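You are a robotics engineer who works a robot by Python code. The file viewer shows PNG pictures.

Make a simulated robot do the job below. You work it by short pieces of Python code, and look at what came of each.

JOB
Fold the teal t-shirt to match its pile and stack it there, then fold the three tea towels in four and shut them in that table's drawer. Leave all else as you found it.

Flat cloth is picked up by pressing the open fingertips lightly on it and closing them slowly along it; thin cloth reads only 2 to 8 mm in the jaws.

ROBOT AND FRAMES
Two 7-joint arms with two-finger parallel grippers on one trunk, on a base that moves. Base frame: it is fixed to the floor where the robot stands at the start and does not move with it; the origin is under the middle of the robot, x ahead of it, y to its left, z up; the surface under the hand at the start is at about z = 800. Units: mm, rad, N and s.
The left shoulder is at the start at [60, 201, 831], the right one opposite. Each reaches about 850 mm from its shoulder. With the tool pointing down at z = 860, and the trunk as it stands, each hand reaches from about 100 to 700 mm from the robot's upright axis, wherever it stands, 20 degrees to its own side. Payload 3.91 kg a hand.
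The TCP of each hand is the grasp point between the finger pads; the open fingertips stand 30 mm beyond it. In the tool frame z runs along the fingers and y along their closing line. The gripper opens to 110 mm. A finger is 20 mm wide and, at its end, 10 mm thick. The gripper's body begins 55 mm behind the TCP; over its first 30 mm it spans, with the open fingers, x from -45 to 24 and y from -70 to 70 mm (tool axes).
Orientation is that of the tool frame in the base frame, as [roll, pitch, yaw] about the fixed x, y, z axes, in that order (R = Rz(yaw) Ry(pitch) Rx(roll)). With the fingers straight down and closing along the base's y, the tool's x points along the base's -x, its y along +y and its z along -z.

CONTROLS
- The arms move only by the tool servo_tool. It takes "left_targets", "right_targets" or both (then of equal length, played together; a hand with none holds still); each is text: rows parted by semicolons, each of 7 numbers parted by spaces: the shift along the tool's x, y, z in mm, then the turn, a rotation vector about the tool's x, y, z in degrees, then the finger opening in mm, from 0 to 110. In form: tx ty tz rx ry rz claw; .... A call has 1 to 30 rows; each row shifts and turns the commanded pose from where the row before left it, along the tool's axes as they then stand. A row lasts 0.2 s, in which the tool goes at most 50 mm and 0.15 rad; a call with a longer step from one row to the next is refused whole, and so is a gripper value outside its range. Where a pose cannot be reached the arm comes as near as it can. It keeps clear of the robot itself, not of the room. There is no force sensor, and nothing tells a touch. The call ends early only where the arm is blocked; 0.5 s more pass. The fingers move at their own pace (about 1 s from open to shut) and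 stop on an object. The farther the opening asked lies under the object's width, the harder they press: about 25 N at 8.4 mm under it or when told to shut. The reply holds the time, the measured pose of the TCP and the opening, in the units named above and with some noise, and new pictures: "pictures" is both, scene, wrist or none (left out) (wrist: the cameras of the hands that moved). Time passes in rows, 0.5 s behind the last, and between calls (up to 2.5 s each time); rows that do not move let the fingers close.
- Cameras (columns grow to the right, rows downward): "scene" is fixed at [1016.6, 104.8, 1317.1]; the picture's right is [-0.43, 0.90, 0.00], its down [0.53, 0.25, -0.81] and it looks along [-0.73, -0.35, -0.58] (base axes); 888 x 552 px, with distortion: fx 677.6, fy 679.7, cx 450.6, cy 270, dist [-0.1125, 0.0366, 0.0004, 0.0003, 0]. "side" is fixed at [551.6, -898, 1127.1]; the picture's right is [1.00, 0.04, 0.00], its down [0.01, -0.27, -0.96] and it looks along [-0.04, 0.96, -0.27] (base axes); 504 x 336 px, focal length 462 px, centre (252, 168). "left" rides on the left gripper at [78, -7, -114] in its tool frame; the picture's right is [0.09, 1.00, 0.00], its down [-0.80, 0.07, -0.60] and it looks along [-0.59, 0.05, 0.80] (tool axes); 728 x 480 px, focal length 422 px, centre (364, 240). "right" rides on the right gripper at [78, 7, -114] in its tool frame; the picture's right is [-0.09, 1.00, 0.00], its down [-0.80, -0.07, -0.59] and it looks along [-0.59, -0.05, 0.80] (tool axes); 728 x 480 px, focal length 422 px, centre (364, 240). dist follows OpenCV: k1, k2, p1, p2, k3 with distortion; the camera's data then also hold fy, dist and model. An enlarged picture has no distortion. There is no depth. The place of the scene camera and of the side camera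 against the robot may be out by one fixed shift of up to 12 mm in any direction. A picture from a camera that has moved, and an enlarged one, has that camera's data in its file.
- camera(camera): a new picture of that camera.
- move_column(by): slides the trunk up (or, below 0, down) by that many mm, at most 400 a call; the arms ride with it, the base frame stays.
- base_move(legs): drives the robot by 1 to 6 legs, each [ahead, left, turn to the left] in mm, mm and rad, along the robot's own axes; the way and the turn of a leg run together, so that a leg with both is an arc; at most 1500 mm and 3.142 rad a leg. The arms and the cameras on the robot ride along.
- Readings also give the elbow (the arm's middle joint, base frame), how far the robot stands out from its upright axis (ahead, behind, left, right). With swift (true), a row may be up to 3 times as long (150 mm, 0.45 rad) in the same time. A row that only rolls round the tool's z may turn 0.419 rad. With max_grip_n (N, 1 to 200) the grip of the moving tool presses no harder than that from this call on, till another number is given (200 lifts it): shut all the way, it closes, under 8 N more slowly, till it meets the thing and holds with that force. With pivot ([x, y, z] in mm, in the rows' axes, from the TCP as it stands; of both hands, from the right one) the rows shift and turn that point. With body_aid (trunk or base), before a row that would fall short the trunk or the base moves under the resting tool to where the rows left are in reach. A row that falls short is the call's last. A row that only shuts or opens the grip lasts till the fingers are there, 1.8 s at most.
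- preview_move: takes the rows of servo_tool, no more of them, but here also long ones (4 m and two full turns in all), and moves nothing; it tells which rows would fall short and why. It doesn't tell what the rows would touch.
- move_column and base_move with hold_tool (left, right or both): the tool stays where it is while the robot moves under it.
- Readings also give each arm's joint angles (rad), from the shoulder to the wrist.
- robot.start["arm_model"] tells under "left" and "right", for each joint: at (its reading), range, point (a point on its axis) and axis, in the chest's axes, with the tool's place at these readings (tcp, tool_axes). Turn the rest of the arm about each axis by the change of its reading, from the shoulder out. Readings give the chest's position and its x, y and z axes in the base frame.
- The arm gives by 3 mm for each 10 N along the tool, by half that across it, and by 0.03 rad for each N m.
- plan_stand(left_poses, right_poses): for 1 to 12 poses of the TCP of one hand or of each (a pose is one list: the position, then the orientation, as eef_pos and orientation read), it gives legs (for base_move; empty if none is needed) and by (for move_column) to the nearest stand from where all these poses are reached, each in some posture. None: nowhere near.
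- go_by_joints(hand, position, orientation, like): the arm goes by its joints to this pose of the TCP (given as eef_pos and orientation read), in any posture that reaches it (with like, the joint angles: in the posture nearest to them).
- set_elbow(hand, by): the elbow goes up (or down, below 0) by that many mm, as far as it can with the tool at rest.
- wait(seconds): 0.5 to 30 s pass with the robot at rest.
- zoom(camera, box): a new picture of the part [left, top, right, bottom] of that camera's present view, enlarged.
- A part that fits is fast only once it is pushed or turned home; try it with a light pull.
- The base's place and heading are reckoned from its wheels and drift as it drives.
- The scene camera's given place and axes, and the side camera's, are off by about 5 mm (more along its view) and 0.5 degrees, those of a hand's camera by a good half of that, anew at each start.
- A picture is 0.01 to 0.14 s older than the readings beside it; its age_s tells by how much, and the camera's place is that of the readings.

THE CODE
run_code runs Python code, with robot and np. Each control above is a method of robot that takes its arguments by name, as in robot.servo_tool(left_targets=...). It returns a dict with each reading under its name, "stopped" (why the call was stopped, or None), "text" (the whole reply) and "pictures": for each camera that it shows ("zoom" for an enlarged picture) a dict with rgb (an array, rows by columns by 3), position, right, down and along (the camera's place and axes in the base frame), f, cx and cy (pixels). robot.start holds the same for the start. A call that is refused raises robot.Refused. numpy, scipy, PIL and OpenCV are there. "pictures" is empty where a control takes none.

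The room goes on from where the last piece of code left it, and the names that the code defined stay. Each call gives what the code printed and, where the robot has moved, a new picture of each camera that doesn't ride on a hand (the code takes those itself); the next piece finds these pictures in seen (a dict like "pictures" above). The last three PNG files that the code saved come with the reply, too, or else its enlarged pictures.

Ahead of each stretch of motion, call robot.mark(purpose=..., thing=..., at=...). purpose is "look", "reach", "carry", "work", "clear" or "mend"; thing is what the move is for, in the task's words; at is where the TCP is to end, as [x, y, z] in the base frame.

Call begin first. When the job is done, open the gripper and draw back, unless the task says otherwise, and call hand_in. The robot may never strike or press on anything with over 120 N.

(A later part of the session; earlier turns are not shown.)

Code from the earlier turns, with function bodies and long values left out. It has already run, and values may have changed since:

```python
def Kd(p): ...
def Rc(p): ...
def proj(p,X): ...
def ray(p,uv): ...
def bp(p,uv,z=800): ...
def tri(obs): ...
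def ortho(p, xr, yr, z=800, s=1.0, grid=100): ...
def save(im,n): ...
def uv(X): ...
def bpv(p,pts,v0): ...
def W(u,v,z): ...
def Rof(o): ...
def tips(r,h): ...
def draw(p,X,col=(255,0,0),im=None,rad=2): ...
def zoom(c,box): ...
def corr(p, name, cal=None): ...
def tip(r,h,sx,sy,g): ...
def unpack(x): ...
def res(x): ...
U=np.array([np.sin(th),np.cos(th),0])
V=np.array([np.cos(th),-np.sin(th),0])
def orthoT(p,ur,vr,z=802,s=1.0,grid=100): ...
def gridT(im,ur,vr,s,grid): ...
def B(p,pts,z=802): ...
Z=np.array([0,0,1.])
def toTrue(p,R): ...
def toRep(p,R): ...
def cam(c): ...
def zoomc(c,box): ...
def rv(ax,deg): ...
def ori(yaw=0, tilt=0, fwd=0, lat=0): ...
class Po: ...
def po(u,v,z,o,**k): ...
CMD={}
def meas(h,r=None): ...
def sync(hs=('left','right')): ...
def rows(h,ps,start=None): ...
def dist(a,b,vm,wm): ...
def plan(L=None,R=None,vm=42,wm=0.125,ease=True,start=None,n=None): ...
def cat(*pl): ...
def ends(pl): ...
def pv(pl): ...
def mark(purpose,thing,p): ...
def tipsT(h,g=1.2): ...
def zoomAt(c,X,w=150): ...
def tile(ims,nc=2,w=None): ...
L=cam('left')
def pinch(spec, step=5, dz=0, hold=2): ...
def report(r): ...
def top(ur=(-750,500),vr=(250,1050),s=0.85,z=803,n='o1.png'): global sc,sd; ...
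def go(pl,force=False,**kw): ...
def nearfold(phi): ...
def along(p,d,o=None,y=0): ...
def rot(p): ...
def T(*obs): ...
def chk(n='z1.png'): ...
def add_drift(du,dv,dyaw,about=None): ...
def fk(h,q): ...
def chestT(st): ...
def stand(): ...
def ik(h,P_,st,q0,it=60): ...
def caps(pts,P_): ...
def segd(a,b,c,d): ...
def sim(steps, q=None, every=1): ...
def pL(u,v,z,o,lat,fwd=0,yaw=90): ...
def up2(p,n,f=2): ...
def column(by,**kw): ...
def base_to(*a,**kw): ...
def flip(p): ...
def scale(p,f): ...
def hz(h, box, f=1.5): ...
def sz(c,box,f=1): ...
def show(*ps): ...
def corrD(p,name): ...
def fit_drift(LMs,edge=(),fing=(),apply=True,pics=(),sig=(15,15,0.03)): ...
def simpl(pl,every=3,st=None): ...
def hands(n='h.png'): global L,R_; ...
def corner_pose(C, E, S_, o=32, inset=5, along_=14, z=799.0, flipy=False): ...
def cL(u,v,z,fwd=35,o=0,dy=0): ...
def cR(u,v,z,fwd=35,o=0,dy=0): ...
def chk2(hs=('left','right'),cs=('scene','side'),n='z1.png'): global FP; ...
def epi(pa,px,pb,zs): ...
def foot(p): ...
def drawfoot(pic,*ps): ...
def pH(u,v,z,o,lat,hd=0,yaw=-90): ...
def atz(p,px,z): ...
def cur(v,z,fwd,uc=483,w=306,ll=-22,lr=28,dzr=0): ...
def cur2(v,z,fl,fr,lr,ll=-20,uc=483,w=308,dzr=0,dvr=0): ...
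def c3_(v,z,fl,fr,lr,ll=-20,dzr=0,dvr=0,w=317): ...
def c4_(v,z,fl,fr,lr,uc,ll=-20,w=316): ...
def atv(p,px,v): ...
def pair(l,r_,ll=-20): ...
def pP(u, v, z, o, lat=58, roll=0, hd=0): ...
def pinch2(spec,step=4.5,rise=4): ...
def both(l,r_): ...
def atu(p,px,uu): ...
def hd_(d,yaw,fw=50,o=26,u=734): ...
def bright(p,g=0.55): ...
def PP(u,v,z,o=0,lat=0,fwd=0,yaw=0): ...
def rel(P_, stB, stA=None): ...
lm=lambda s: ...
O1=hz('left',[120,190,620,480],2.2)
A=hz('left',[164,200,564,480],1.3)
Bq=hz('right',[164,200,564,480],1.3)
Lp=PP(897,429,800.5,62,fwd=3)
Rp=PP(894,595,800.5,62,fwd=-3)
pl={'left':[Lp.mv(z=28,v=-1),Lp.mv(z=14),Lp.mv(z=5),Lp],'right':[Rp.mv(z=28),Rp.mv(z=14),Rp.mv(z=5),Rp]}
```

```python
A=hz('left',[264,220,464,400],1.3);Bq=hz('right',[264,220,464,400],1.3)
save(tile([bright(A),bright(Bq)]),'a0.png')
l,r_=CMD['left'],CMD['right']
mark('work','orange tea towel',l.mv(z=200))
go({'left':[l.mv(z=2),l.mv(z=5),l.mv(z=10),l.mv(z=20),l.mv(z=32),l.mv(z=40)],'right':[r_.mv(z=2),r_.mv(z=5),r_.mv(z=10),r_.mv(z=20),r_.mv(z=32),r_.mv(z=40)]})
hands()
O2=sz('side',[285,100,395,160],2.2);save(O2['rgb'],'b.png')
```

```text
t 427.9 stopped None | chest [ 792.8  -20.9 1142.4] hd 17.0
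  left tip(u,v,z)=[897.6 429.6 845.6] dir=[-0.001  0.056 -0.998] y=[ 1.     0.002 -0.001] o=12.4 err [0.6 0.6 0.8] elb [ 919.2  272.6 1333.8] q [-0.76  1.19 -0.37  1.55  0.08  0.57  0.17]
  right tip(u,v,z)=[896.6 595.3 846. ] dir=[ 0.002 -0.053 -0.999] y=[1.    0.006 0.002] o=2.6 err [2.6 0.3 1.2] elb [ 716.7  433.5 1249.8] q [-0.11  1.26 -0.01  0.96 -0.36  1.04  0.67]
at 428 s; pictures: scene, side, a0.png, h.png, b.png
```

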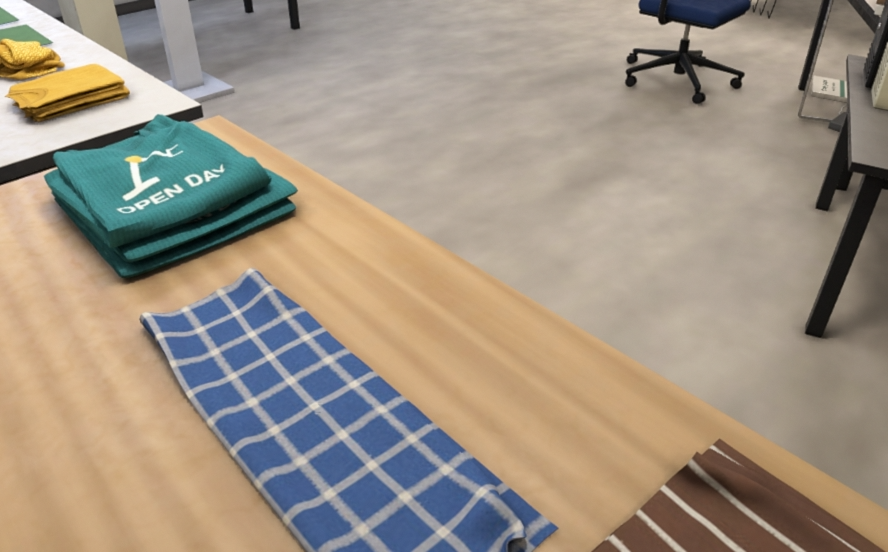

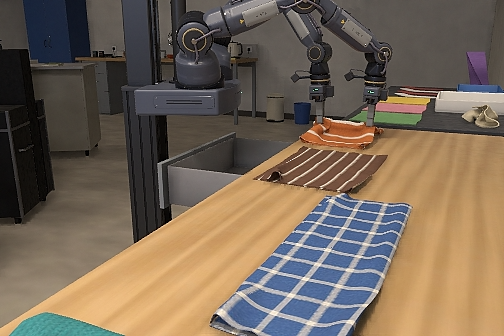

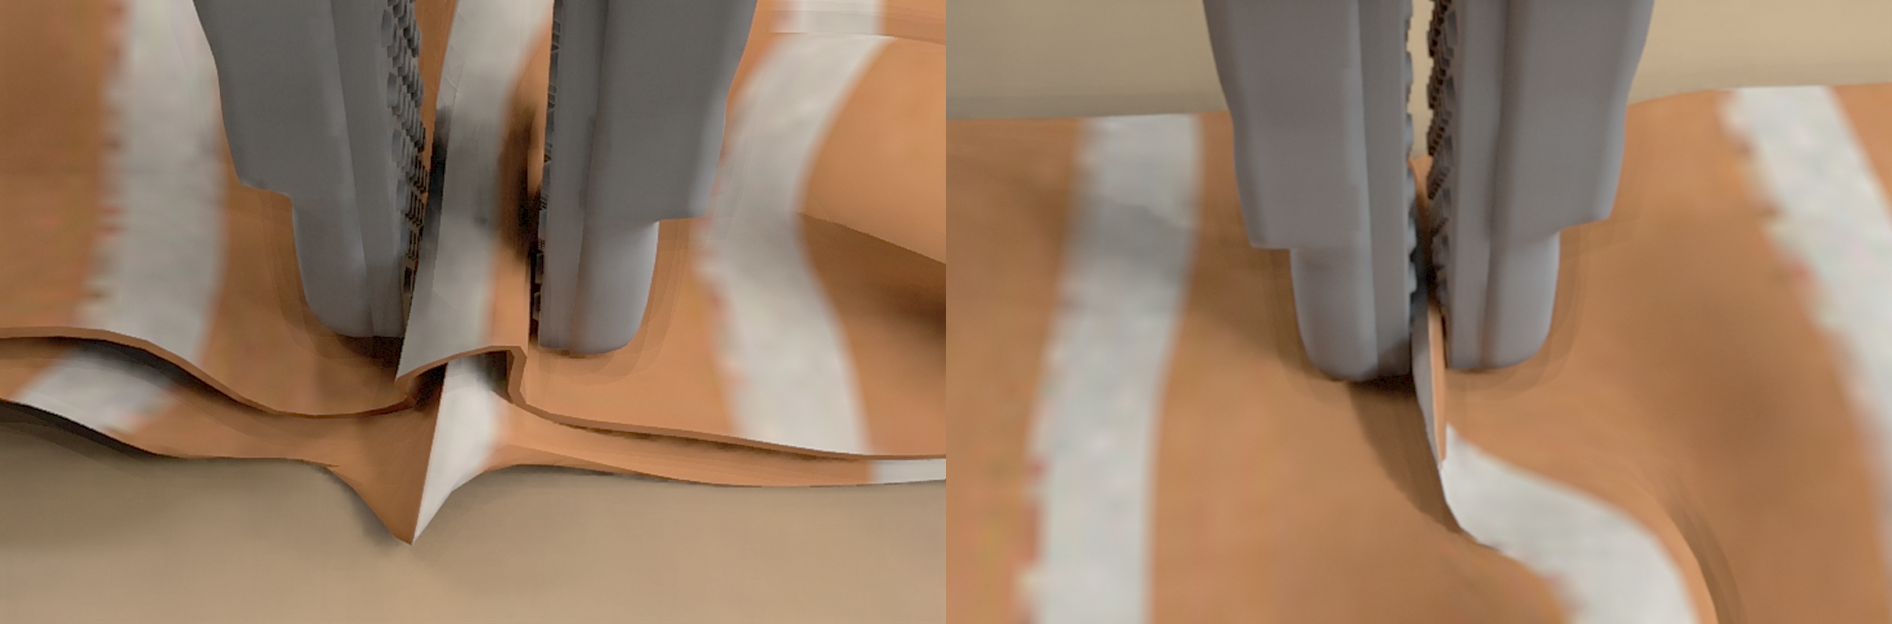

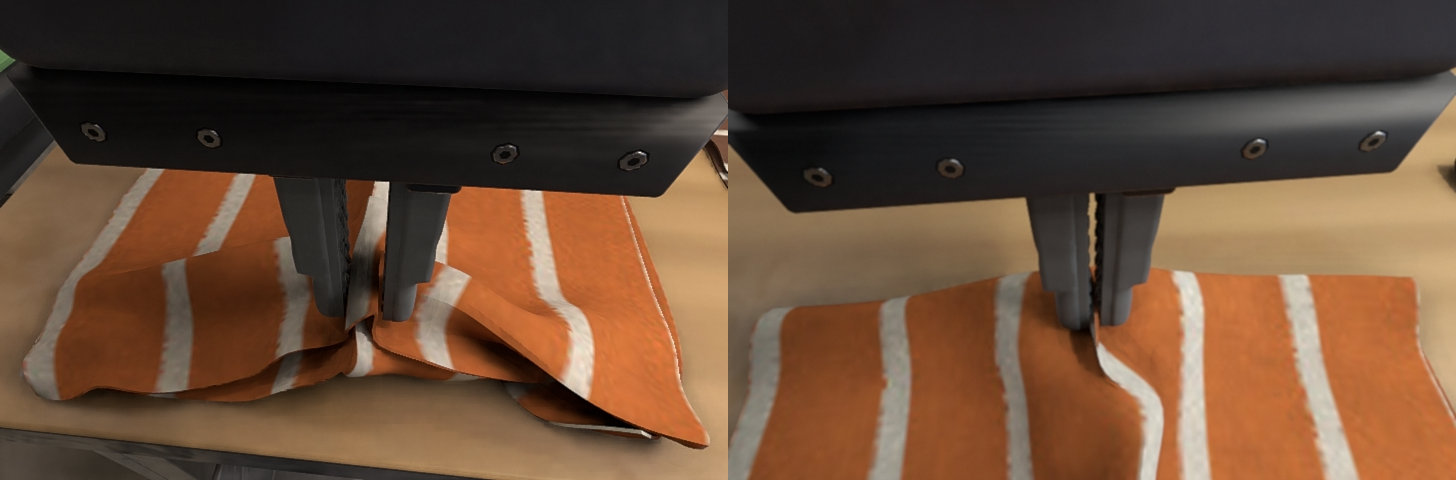

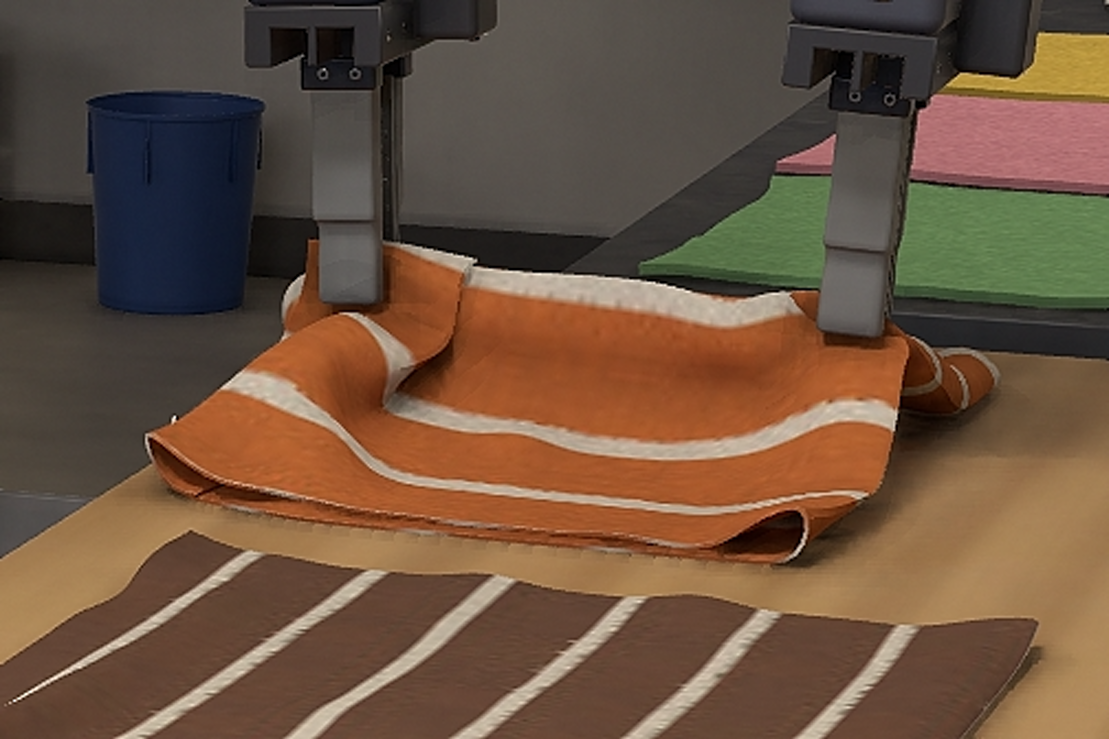

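```python
l,r_=CMD['left'],CMD['right']
pl=plan(L=[l.mv(z=70,v=-3),l.mv(z=165,v=-5)],R=[r_.mv(z=70,v=2),r_.mv(z=165,v=2)],vm=20)
go(pl);hands()
O2=sz('side',[270,30,410,160],2.0);save(O2['rgb'],'b.png')
```

```text
t 430.4 stopped None | chest [ 792.8  -21.1 1142.9] hd 17.0
  left tip(u,v,z)=[ 897.2  424.2 1011.1] dir=[-0.001  0.056 -0.998] y=[ 1.     0.002 -0.001] o=12.4 err [0.2 0.2 1.3] elb [ 943.5  193.7 1420. ] q [-0.91  0.87 -0.46  1.54  0.05  0.93  0.2 ]
  right tip(u,v,z)=[ 895.6  597.5 1010.1] dir=[ 0.002 -0.053 -0.999] y=[1.    0.003 0.002] o=2.6 err [1.6 0.5 0.3] elb [ 697.8  397.8 1326.4] q [-0.19  1.02  0.03  0.91 -0.35  1.35  0.66]
at 431 s; pictures: scene, side, h.png, b.png
```

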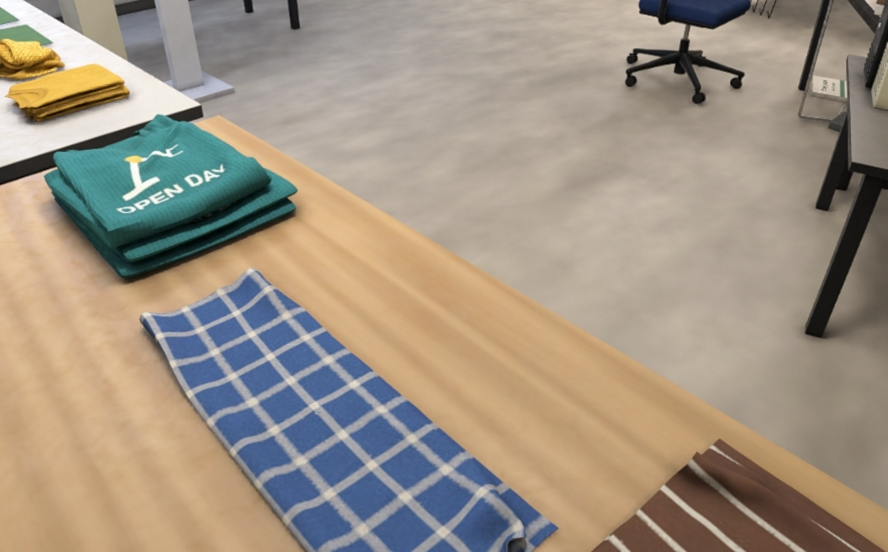

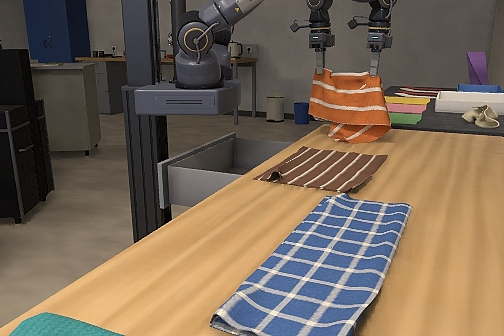

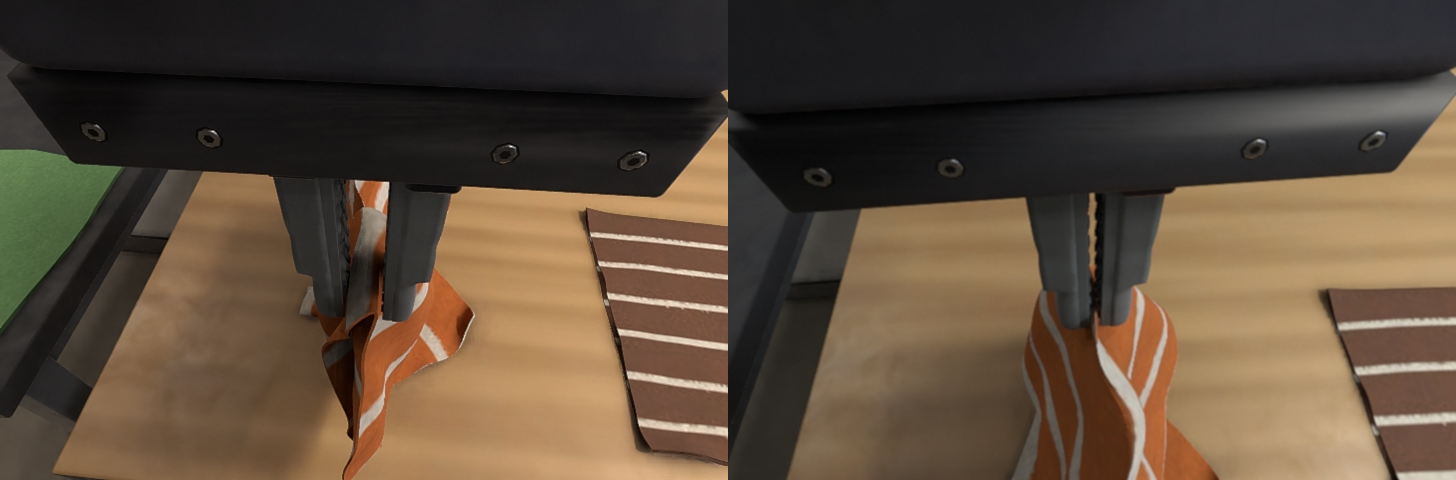

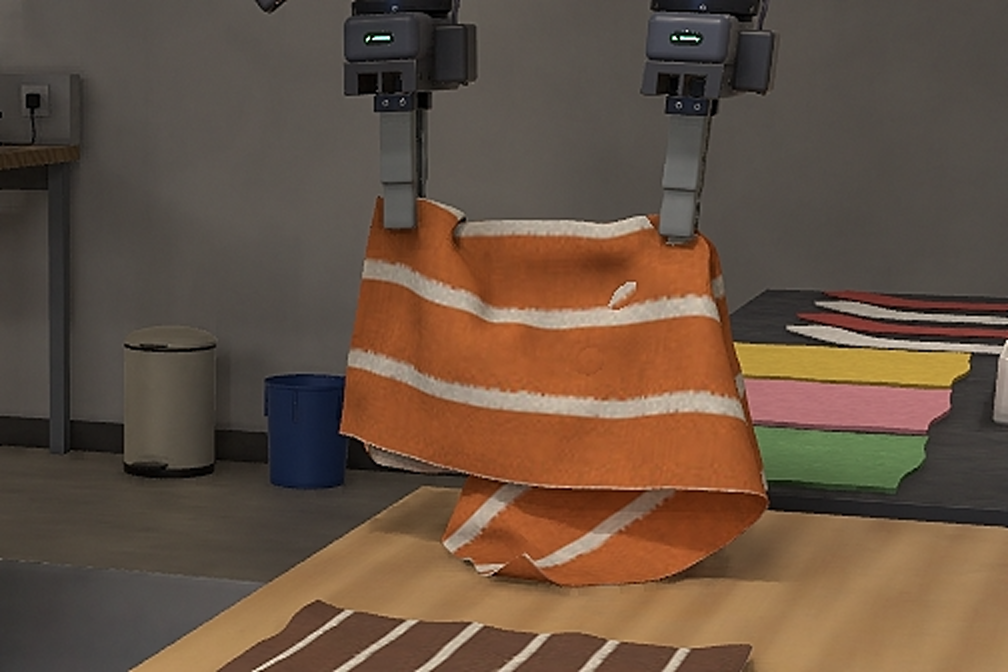

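```python
A=hz('left',[264,230,514,480],1.5);Bq=hz('right',[250,250,520,480],1.3)
save(bright(A,0.7),'a.png');save(bright(Bq,0.7),'c.png');print(A['rgb'].shape,Bq['rgb'].shape)
O3=sz('side',[300,60,400,150],2.5);save(bright(O3,0.7),'b.png');print(O3['rgb'].shape)
```

```text
(720, 1092, 3) (624, 946, 3)
(840, 1260, 3)
at 431 s; pictures: a.png, c.png, b.png
```

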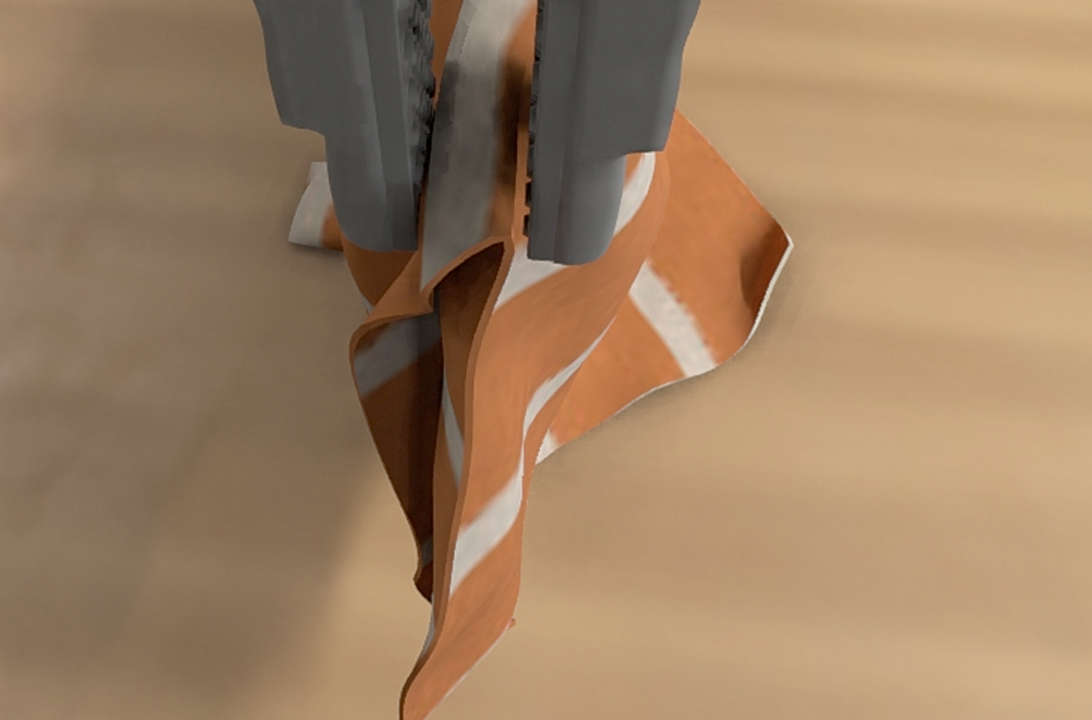

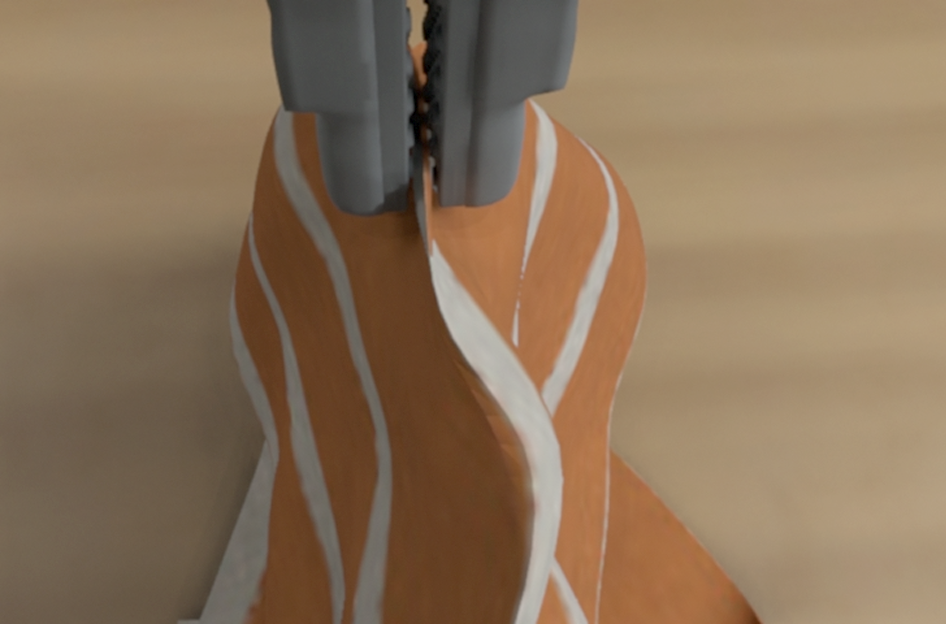

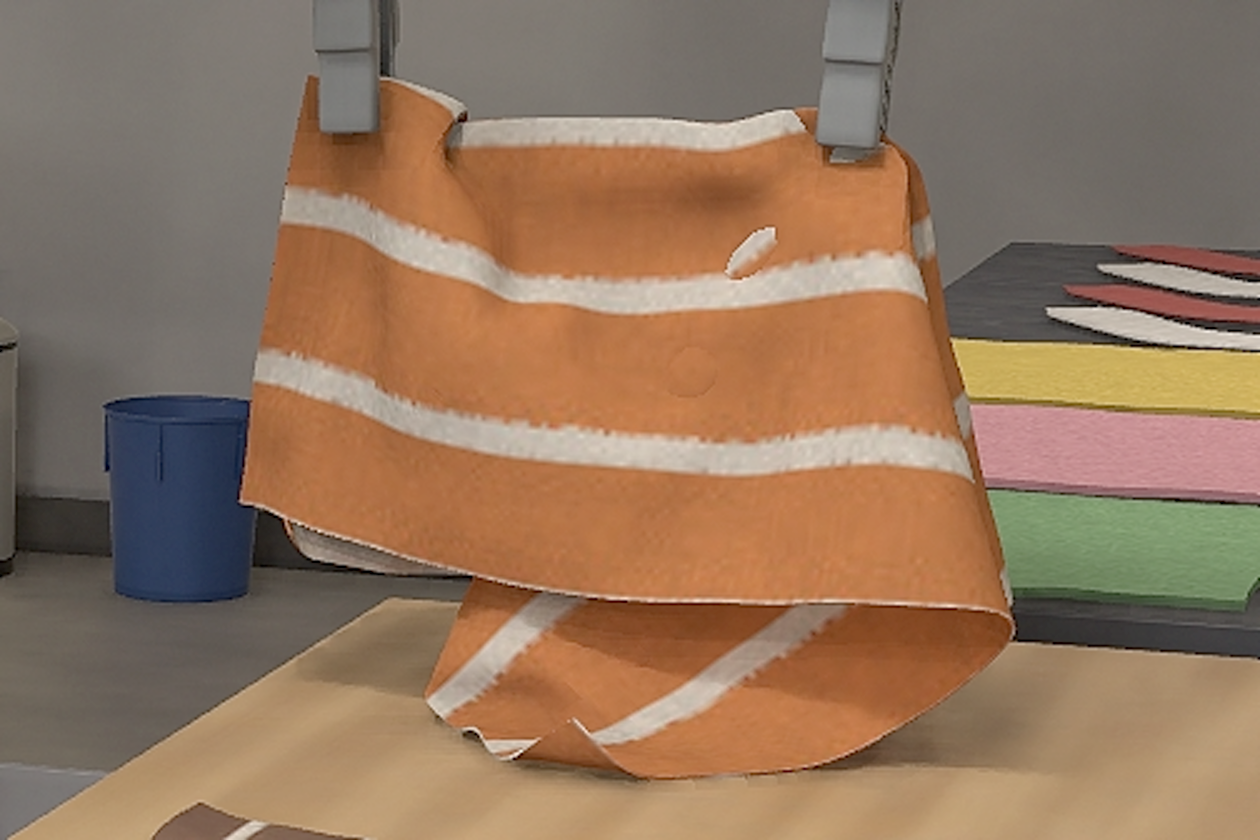

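```python
print('stripe2 hem',T((O3,(440,712)),(A,(548,447))))
print('stripe1 hem',T((O3,(505,752)),(A,(700,372))))
print('corner A1',T((O3,(572,720)),(A,(792,243))))
print('B1 corner',B(A,[(290,241),(312,163)],802),B(Bq,[(178,621)],802))
print('A corner',T((O3,(241,502)),(L,(346,478))))
for n,px in dict(tipL=(350,132),tipR=(850,146),M=(312,76),C=(905,160),E=(1013,630),A=(241,502),poke=(750,250),hemtop=(472,578),s2=(560,595),s1=(820,605)).items(): print(n,atu(O3,px,897),atu(O3,px,870))
```

```text
stripe2 hem (array([878.3, 466.5, 805.8]), np.float64(8.2))
stripe1 hem (array([834.2, 498.3, 801.3]), np.float64(3.0))
corner A1 (array([807.4, 529.9, 821.8]), np.float64(6.8))
B1 corner [[965.3 530.5 802. ]
 [963.2 560.8 802. ]] [[964.8 563.6 802. ]]
A corner (array([902.7, 383.3, 874.2]), np.float64(9.3))
tipL [ 897.  418. 1010.] [ 870.  425. 1012.]
tipR [ 897.  595. 1010.] [ 870.  599. 1012.]
M [ 897.  403. 1030.] [ 870.  411. 1032.]
C [ 897.  614. 1006.] [ 870.  618. 1008.]
E [897. 661. 846.] [870. 664. 851.]
A [897. 381. 874.] [870. 389. 879.]
poke [897. 563. 974.] [870. 568. 976.]
hemtop [897. 470. 852.] [870. 476. 856.]
s2 [897. 502. 848.] [870. 508. 852.]
s1 [897. 595. 850.] [870. 599. 855.]
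at 431 s; pictures: none, as the robot has not moved
```

```python
l,r_=CMD['left'],CMD['right']
Cp=W(895,610,1012)
def swing(P_,deg,c=Cp,dz=0,dv=0):
    R=rv(U,-deg);return Po(c+R@(P_.tip-c)+Z*dz+V*dv,R@P_.R,P_.o)
l0=l;r0=r_
for d in (20,45,58): print(swing(l0,d))
pl=plan(L=[swing(l0,d,dz=d*0.3) for d in (10,20,30,40,50,60)],R=[swing(r0,d*0.25,dz=d*0.3) for d in (10,20,30,40,50,60)],wm=0.1)
simpl(pl,2);pv(pl);
```

```text
tip(u,v,z)=[897.  436.  946.3] dir=[ 0.     0.391 -0.921] y=[ 1. -0.  0.] o=0.0
tip(u,v,z)=[897.  480.  878.9] dir=[ 0.     0.743 -0.669] y=[ 1. -0.  0.] o=0.0
tip(u,v,z)=[897.  513.3 853.1] dir=[ 0.     0.875 -0.485] y=[ 1. -0. -0.] o=0.0
0  l e0 q[-0.9  0.9 -0.5  1.6  0.   0.8  0.2] elb[ 943  152 1419] | r e0 q[-0.2  1.   0.   0.9 -0.4  1.3  0.7] elb[ 708  370 1330] | gap 34
2  l e0 q[-1.   0.9 -0.5  1.8  0.   0.5  0.2] elb[ 931  148 1419] | r e0 q[-0.2  1.   0.   1.  -0.4  1.3  0.7] elb[ 705  364 1340] | gap 58
4  l e0 q[-1.   1.  -0.5  1.9  0.   0.1  0.3] elb[ 906  157 1405] | r e0 q[-0.2  0.9 -0.   1.  -0.4  1.2  0.7] elb[ 703  357 1349] | gap 83
6  l e0 q[-1.   1.1 -0.6  1.9  0.1 -0.2  0.3] elb[ 873  176 1374] | r e0 q[-0.2  0.9 -0.   1.1 -0.4  1.1  0.7] elb[ 702  350 1358] | gap 106
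8  l e0 q[-1.   1.3 -0.6  1.9  0.2 -0.5  0.4] elb[ 839  197 1327] | r e0 q[-0.3  0.9 -0.   1.2 -0.4  1.1  0.8] elb[ 701  344 1366] | gap 70
10  l e0 q[-1.   1.5 -0.6  1.9  0.3 -0.8  0.4] elb[ 814  215 1272] | r e0 q[-0.3  0.9 -0.1  1.2 -0.5  1.   0.8] elb[ 700  337 1373] | gap 37
11  l e0 q[-1.   1.5 -0.6  1.8  0.3 -0.8  0.4] elb[ 811  219 1260] | r e0 q[-0.3  0.9 -0.1  1.2 -0.5  1.   0.8] elb[ 700  336 1374] | gap 35
preview(12): every row is in reach
at 431 s; pictures: scene, side
```

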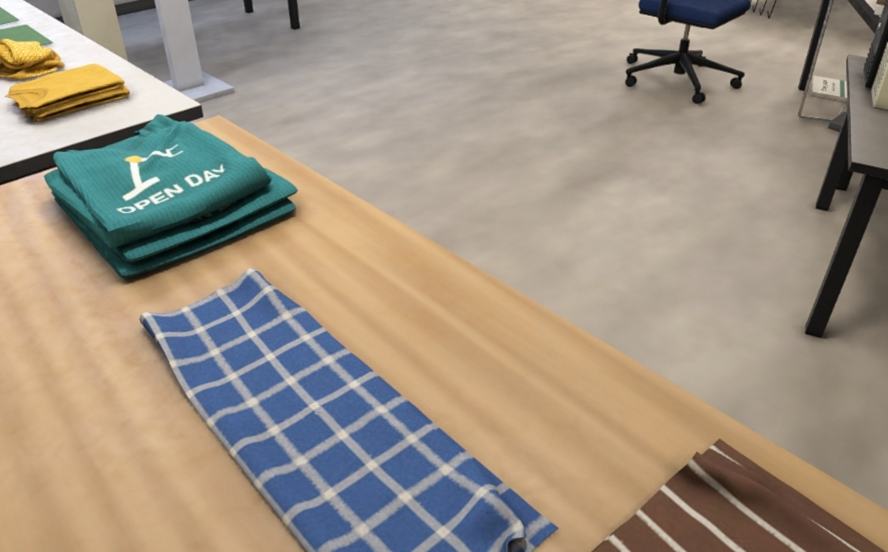

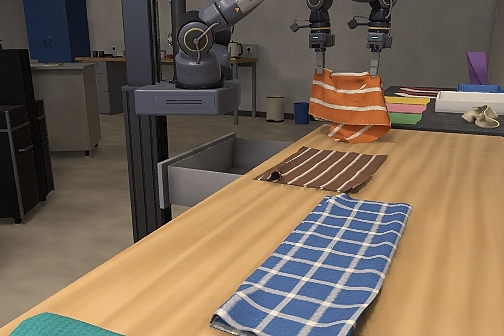

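```python
pl=plan(L=[swing(l0,d,dz=d*0.15) for d in (10,20,30,42)],R=[swing(r0,d*0.4,dz=d*0.15) for d in (10,20,30,42)],wm=0.09)
mark('mend','orange tea towel',pl['left'][-1])
go(pl);hands()
O3=sz('side',[290,60,410,150],2.3);save(bright(O3,0.7),'b.png')
```

```text
t 433.1 stopped None | chest [ 792.6  -21.5 1142.9] hd 17.0
  left tip(u,v,z)=[896.9 472.4 893.7] dir=[-0.     0.705 -0.709] y=[1.    0.001 0.   ] o=12.4 err [-0.1 -0.9  1.5] elb [ 850.8  225.9 1348.1] q [-1.03  1.21 -0.57  1.95  0.12 -0.43  0.34]
  right tip(u,v,z)=[ 895.4  597.8 1012.8] dir=[ 0.002  0.238 -0.971] y=[1.    0.001 0.003] o=2.6 err [ 1.4 -0.4  0.3] elb [ 693.6  361.7 1374.1] q [-0.31  0.87 -0.08  1.26 -0.51  0.96  0.85]
at 433 s; pictures: scene, side, h.png, b.png
```

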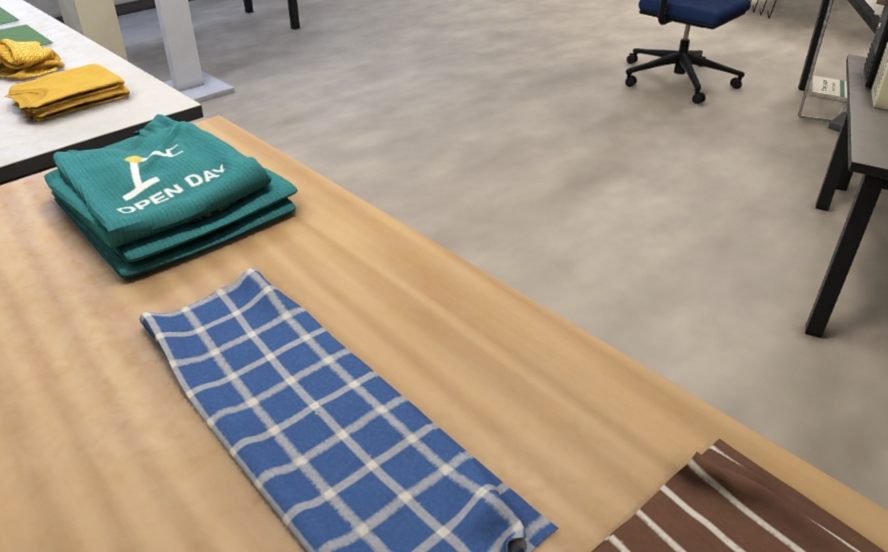

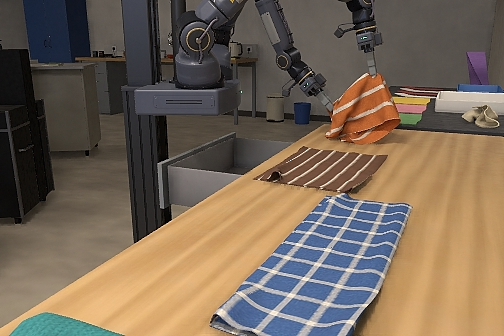

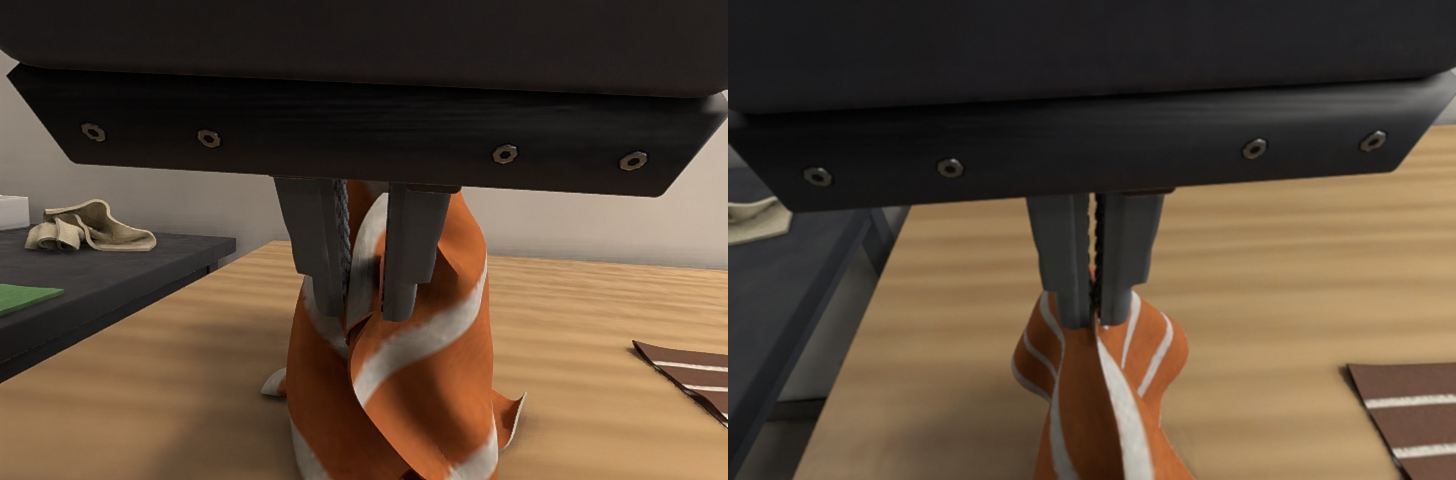

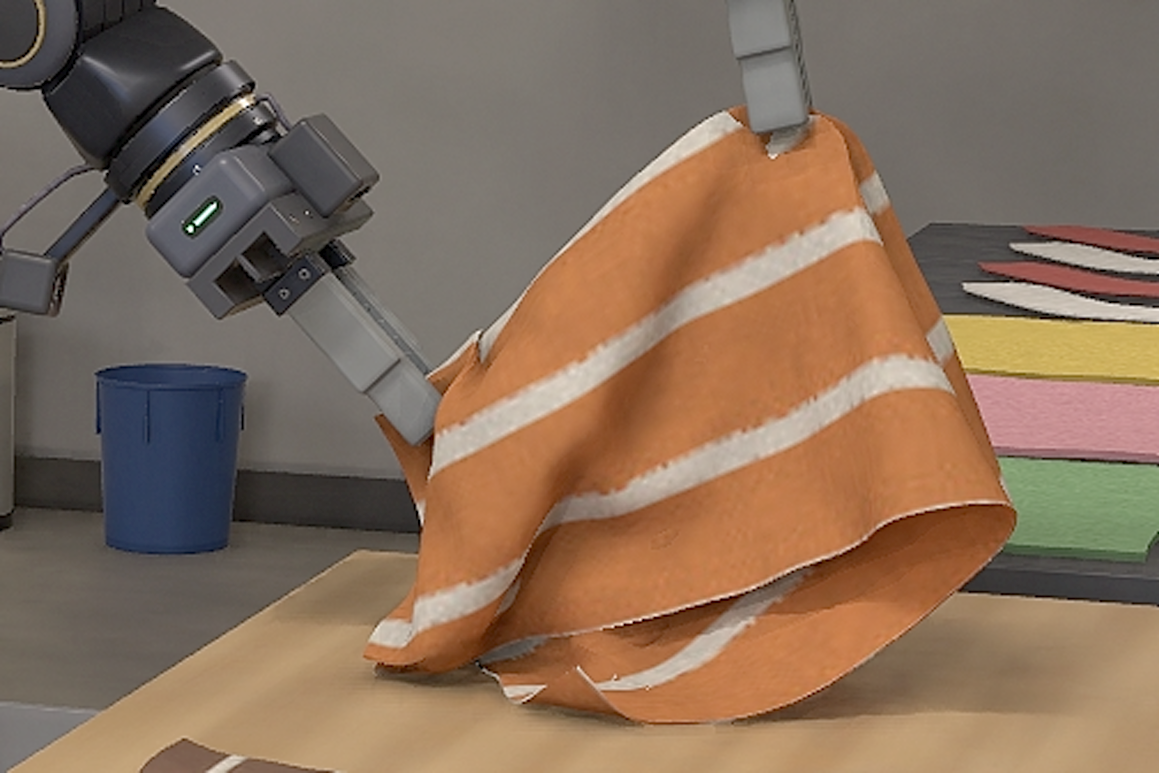

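```python
pl=plan(L=[swing(l0,46,dz=45),swing(l0,60,dz=80)],R=[swing(r0,20,dz=45),swing(r0,28,dz=80)],vm=20,wm=0.08)
simpl(pl,3)
mark('mend','orange tea towel',pl['left'][-1])
go(pl);hands()
O3=sz('side',[290,35,410,150],2.0);save(bright(O3,0.7),'b.png')
```

```text
0  l e0 q[-1.   1.2 -0.6  2.   0.1 -0.4  0.3] elb[ 853  187 1350] | r e0 q[-0.3  0.9 -0.1  1.3 -0.5  1.   0.8] elb[ 701  329 1379] | gap 84
3  l e0 q[-1.1  1.2 -0.6  2.   0.2 -0.6  0.3] elb[ 841  181 1347] | r e0 q[-0.4  0.8 -0.1  1.3 -0.6  1.   0.9] elb[ 695  307 1401] | gap 70
6  l e0 q[-1.1  1.3 -0.6  1.9  0.2 -0.7  0.4] elb[ 824  194 1317] | r e0 q[-0.4  0.7 -0.2  1.4 -0.6  0.9  1. ] elb[ 693  291 1413] | gap 48
t 435.2 stopped None | chest [ 792.5  -21.5 1142.1] hd 17.0
  left tip(u,v,z)=[896.9 517.5 930.8] dir=[ 0.001  0.892 -0.453] y=[ 1.    -0.001 -0.001] o=12.4 err [-0.1 -1.4  1. ] elb [ 822.6  229.7 1318.6] q [-1.08  1.32 -0.63  1.92  0.25 -0.74  0.34]
  right tip(u,v,z)=[ 894.6  599.3 1084.8] dir=[-0.005  0.423 -0.906] y=[ 1.     0.004 -0.003] o=2.6 err [ 0.6 -0.2  0.9] elb [ 682.9  319.3 1412.7] q [-0.43  0.72 -0.13  1.36 -0.66  0.92  0.98]
at 436 s; pictures: scene, side, h.png, b.png
```

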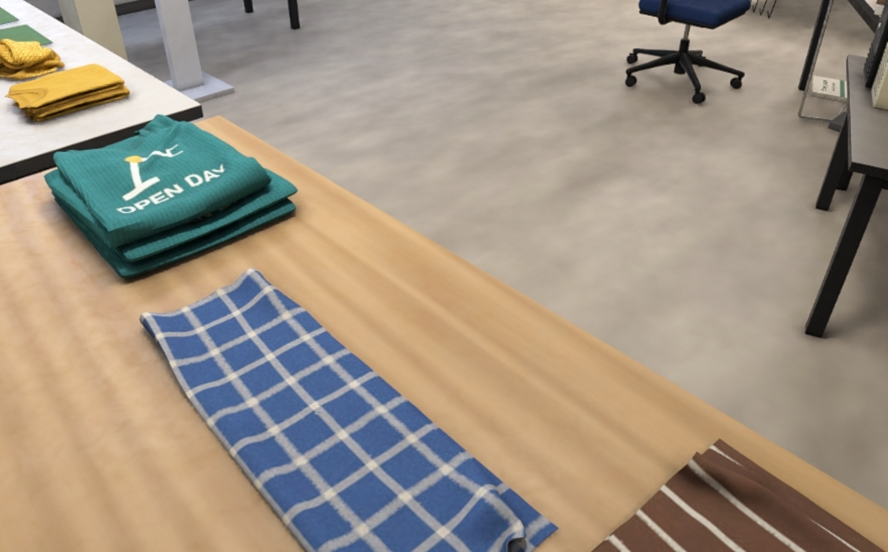

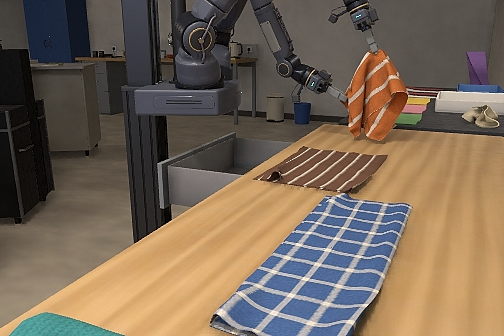

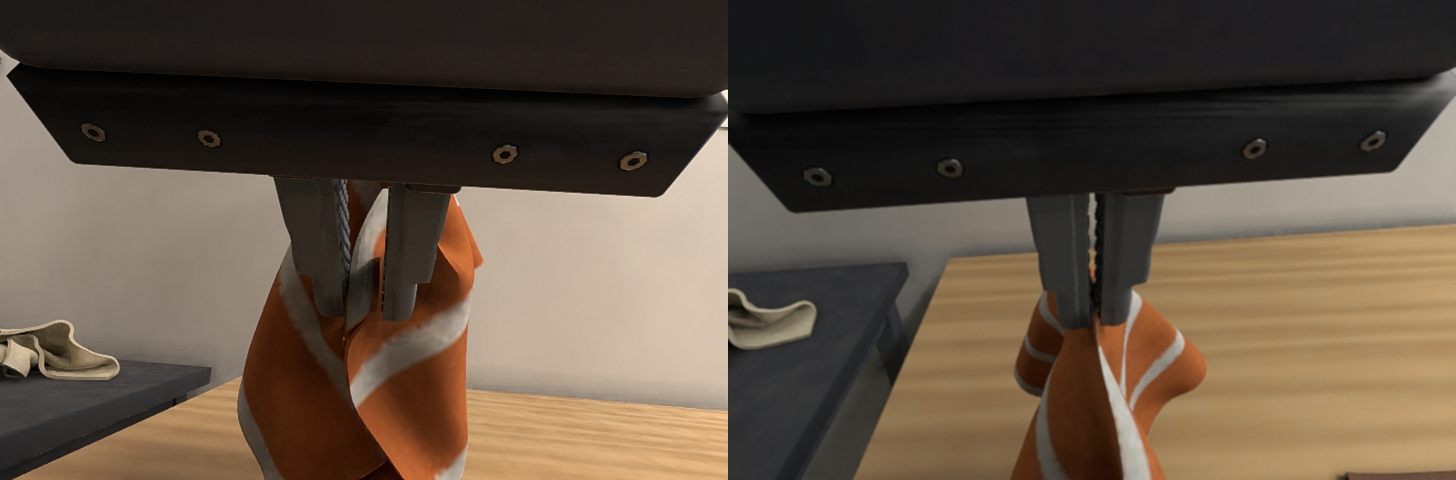

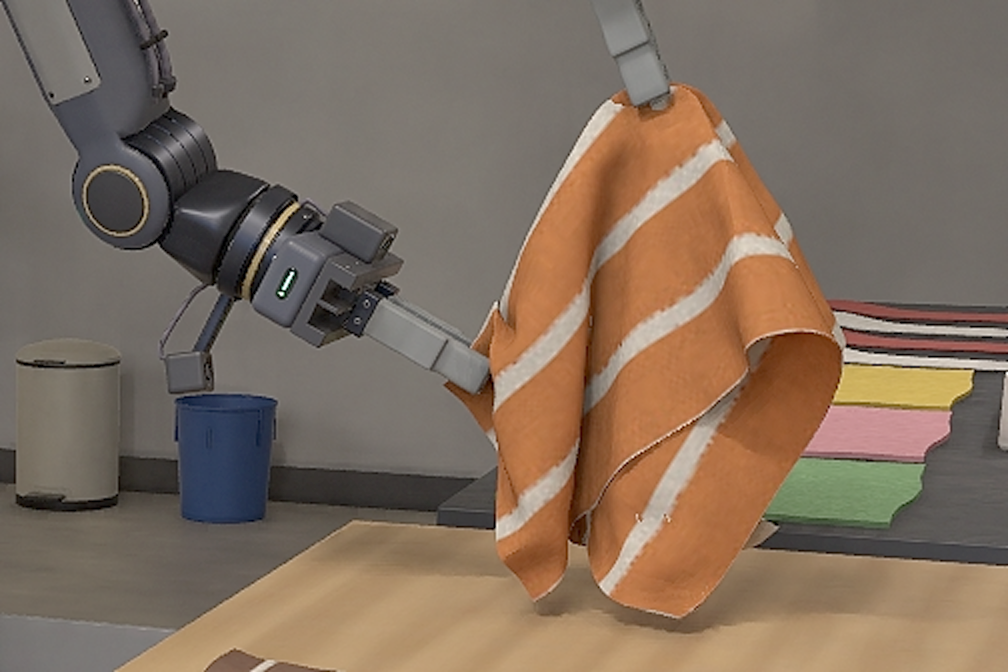

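```python
O4=sz('side',[335,85,415,150],2.5);save(bright(O4,0.8),'b.png');print(O4['rgb'].shape)
A=hz('left',[200,240,520,480],1.5);save(bright(A,0.7),'a.png')
Bq=hz('right',[250,250,520,480],1.3);save(bright(Bq,0.7),'c.png')
print('shadows',B(O3,[(540,612),(690,628)],799.5))
for n,px in dict(A=(538,600),A1=(680,616),B1=(778,528),E=(843,345)).items(): print(n,[atu(O3,px,x) for x in (860,900,950)])
```

```text
(840, 1260, 3)
shadows [[882.1 553.8 799.5]
 [871.5 639.1 799.5]]
A [array([860., 556., 811.]), array([900., 549., 803.]), array([950., 540., 792.])]
A1 [array([860., 635., 808.]), array([900., 629., 800.]), array([950., 623., 789.])]
B1 [array([860., 683., 861.]), array([900., 679., 854.]), array([950., 674., 845.])]
E [array([860., 708., 960.]), array([900., 705., 956.]), array([950., 700., 950.])]
at 437 s; pictures: b.png, a.png, c.png
```

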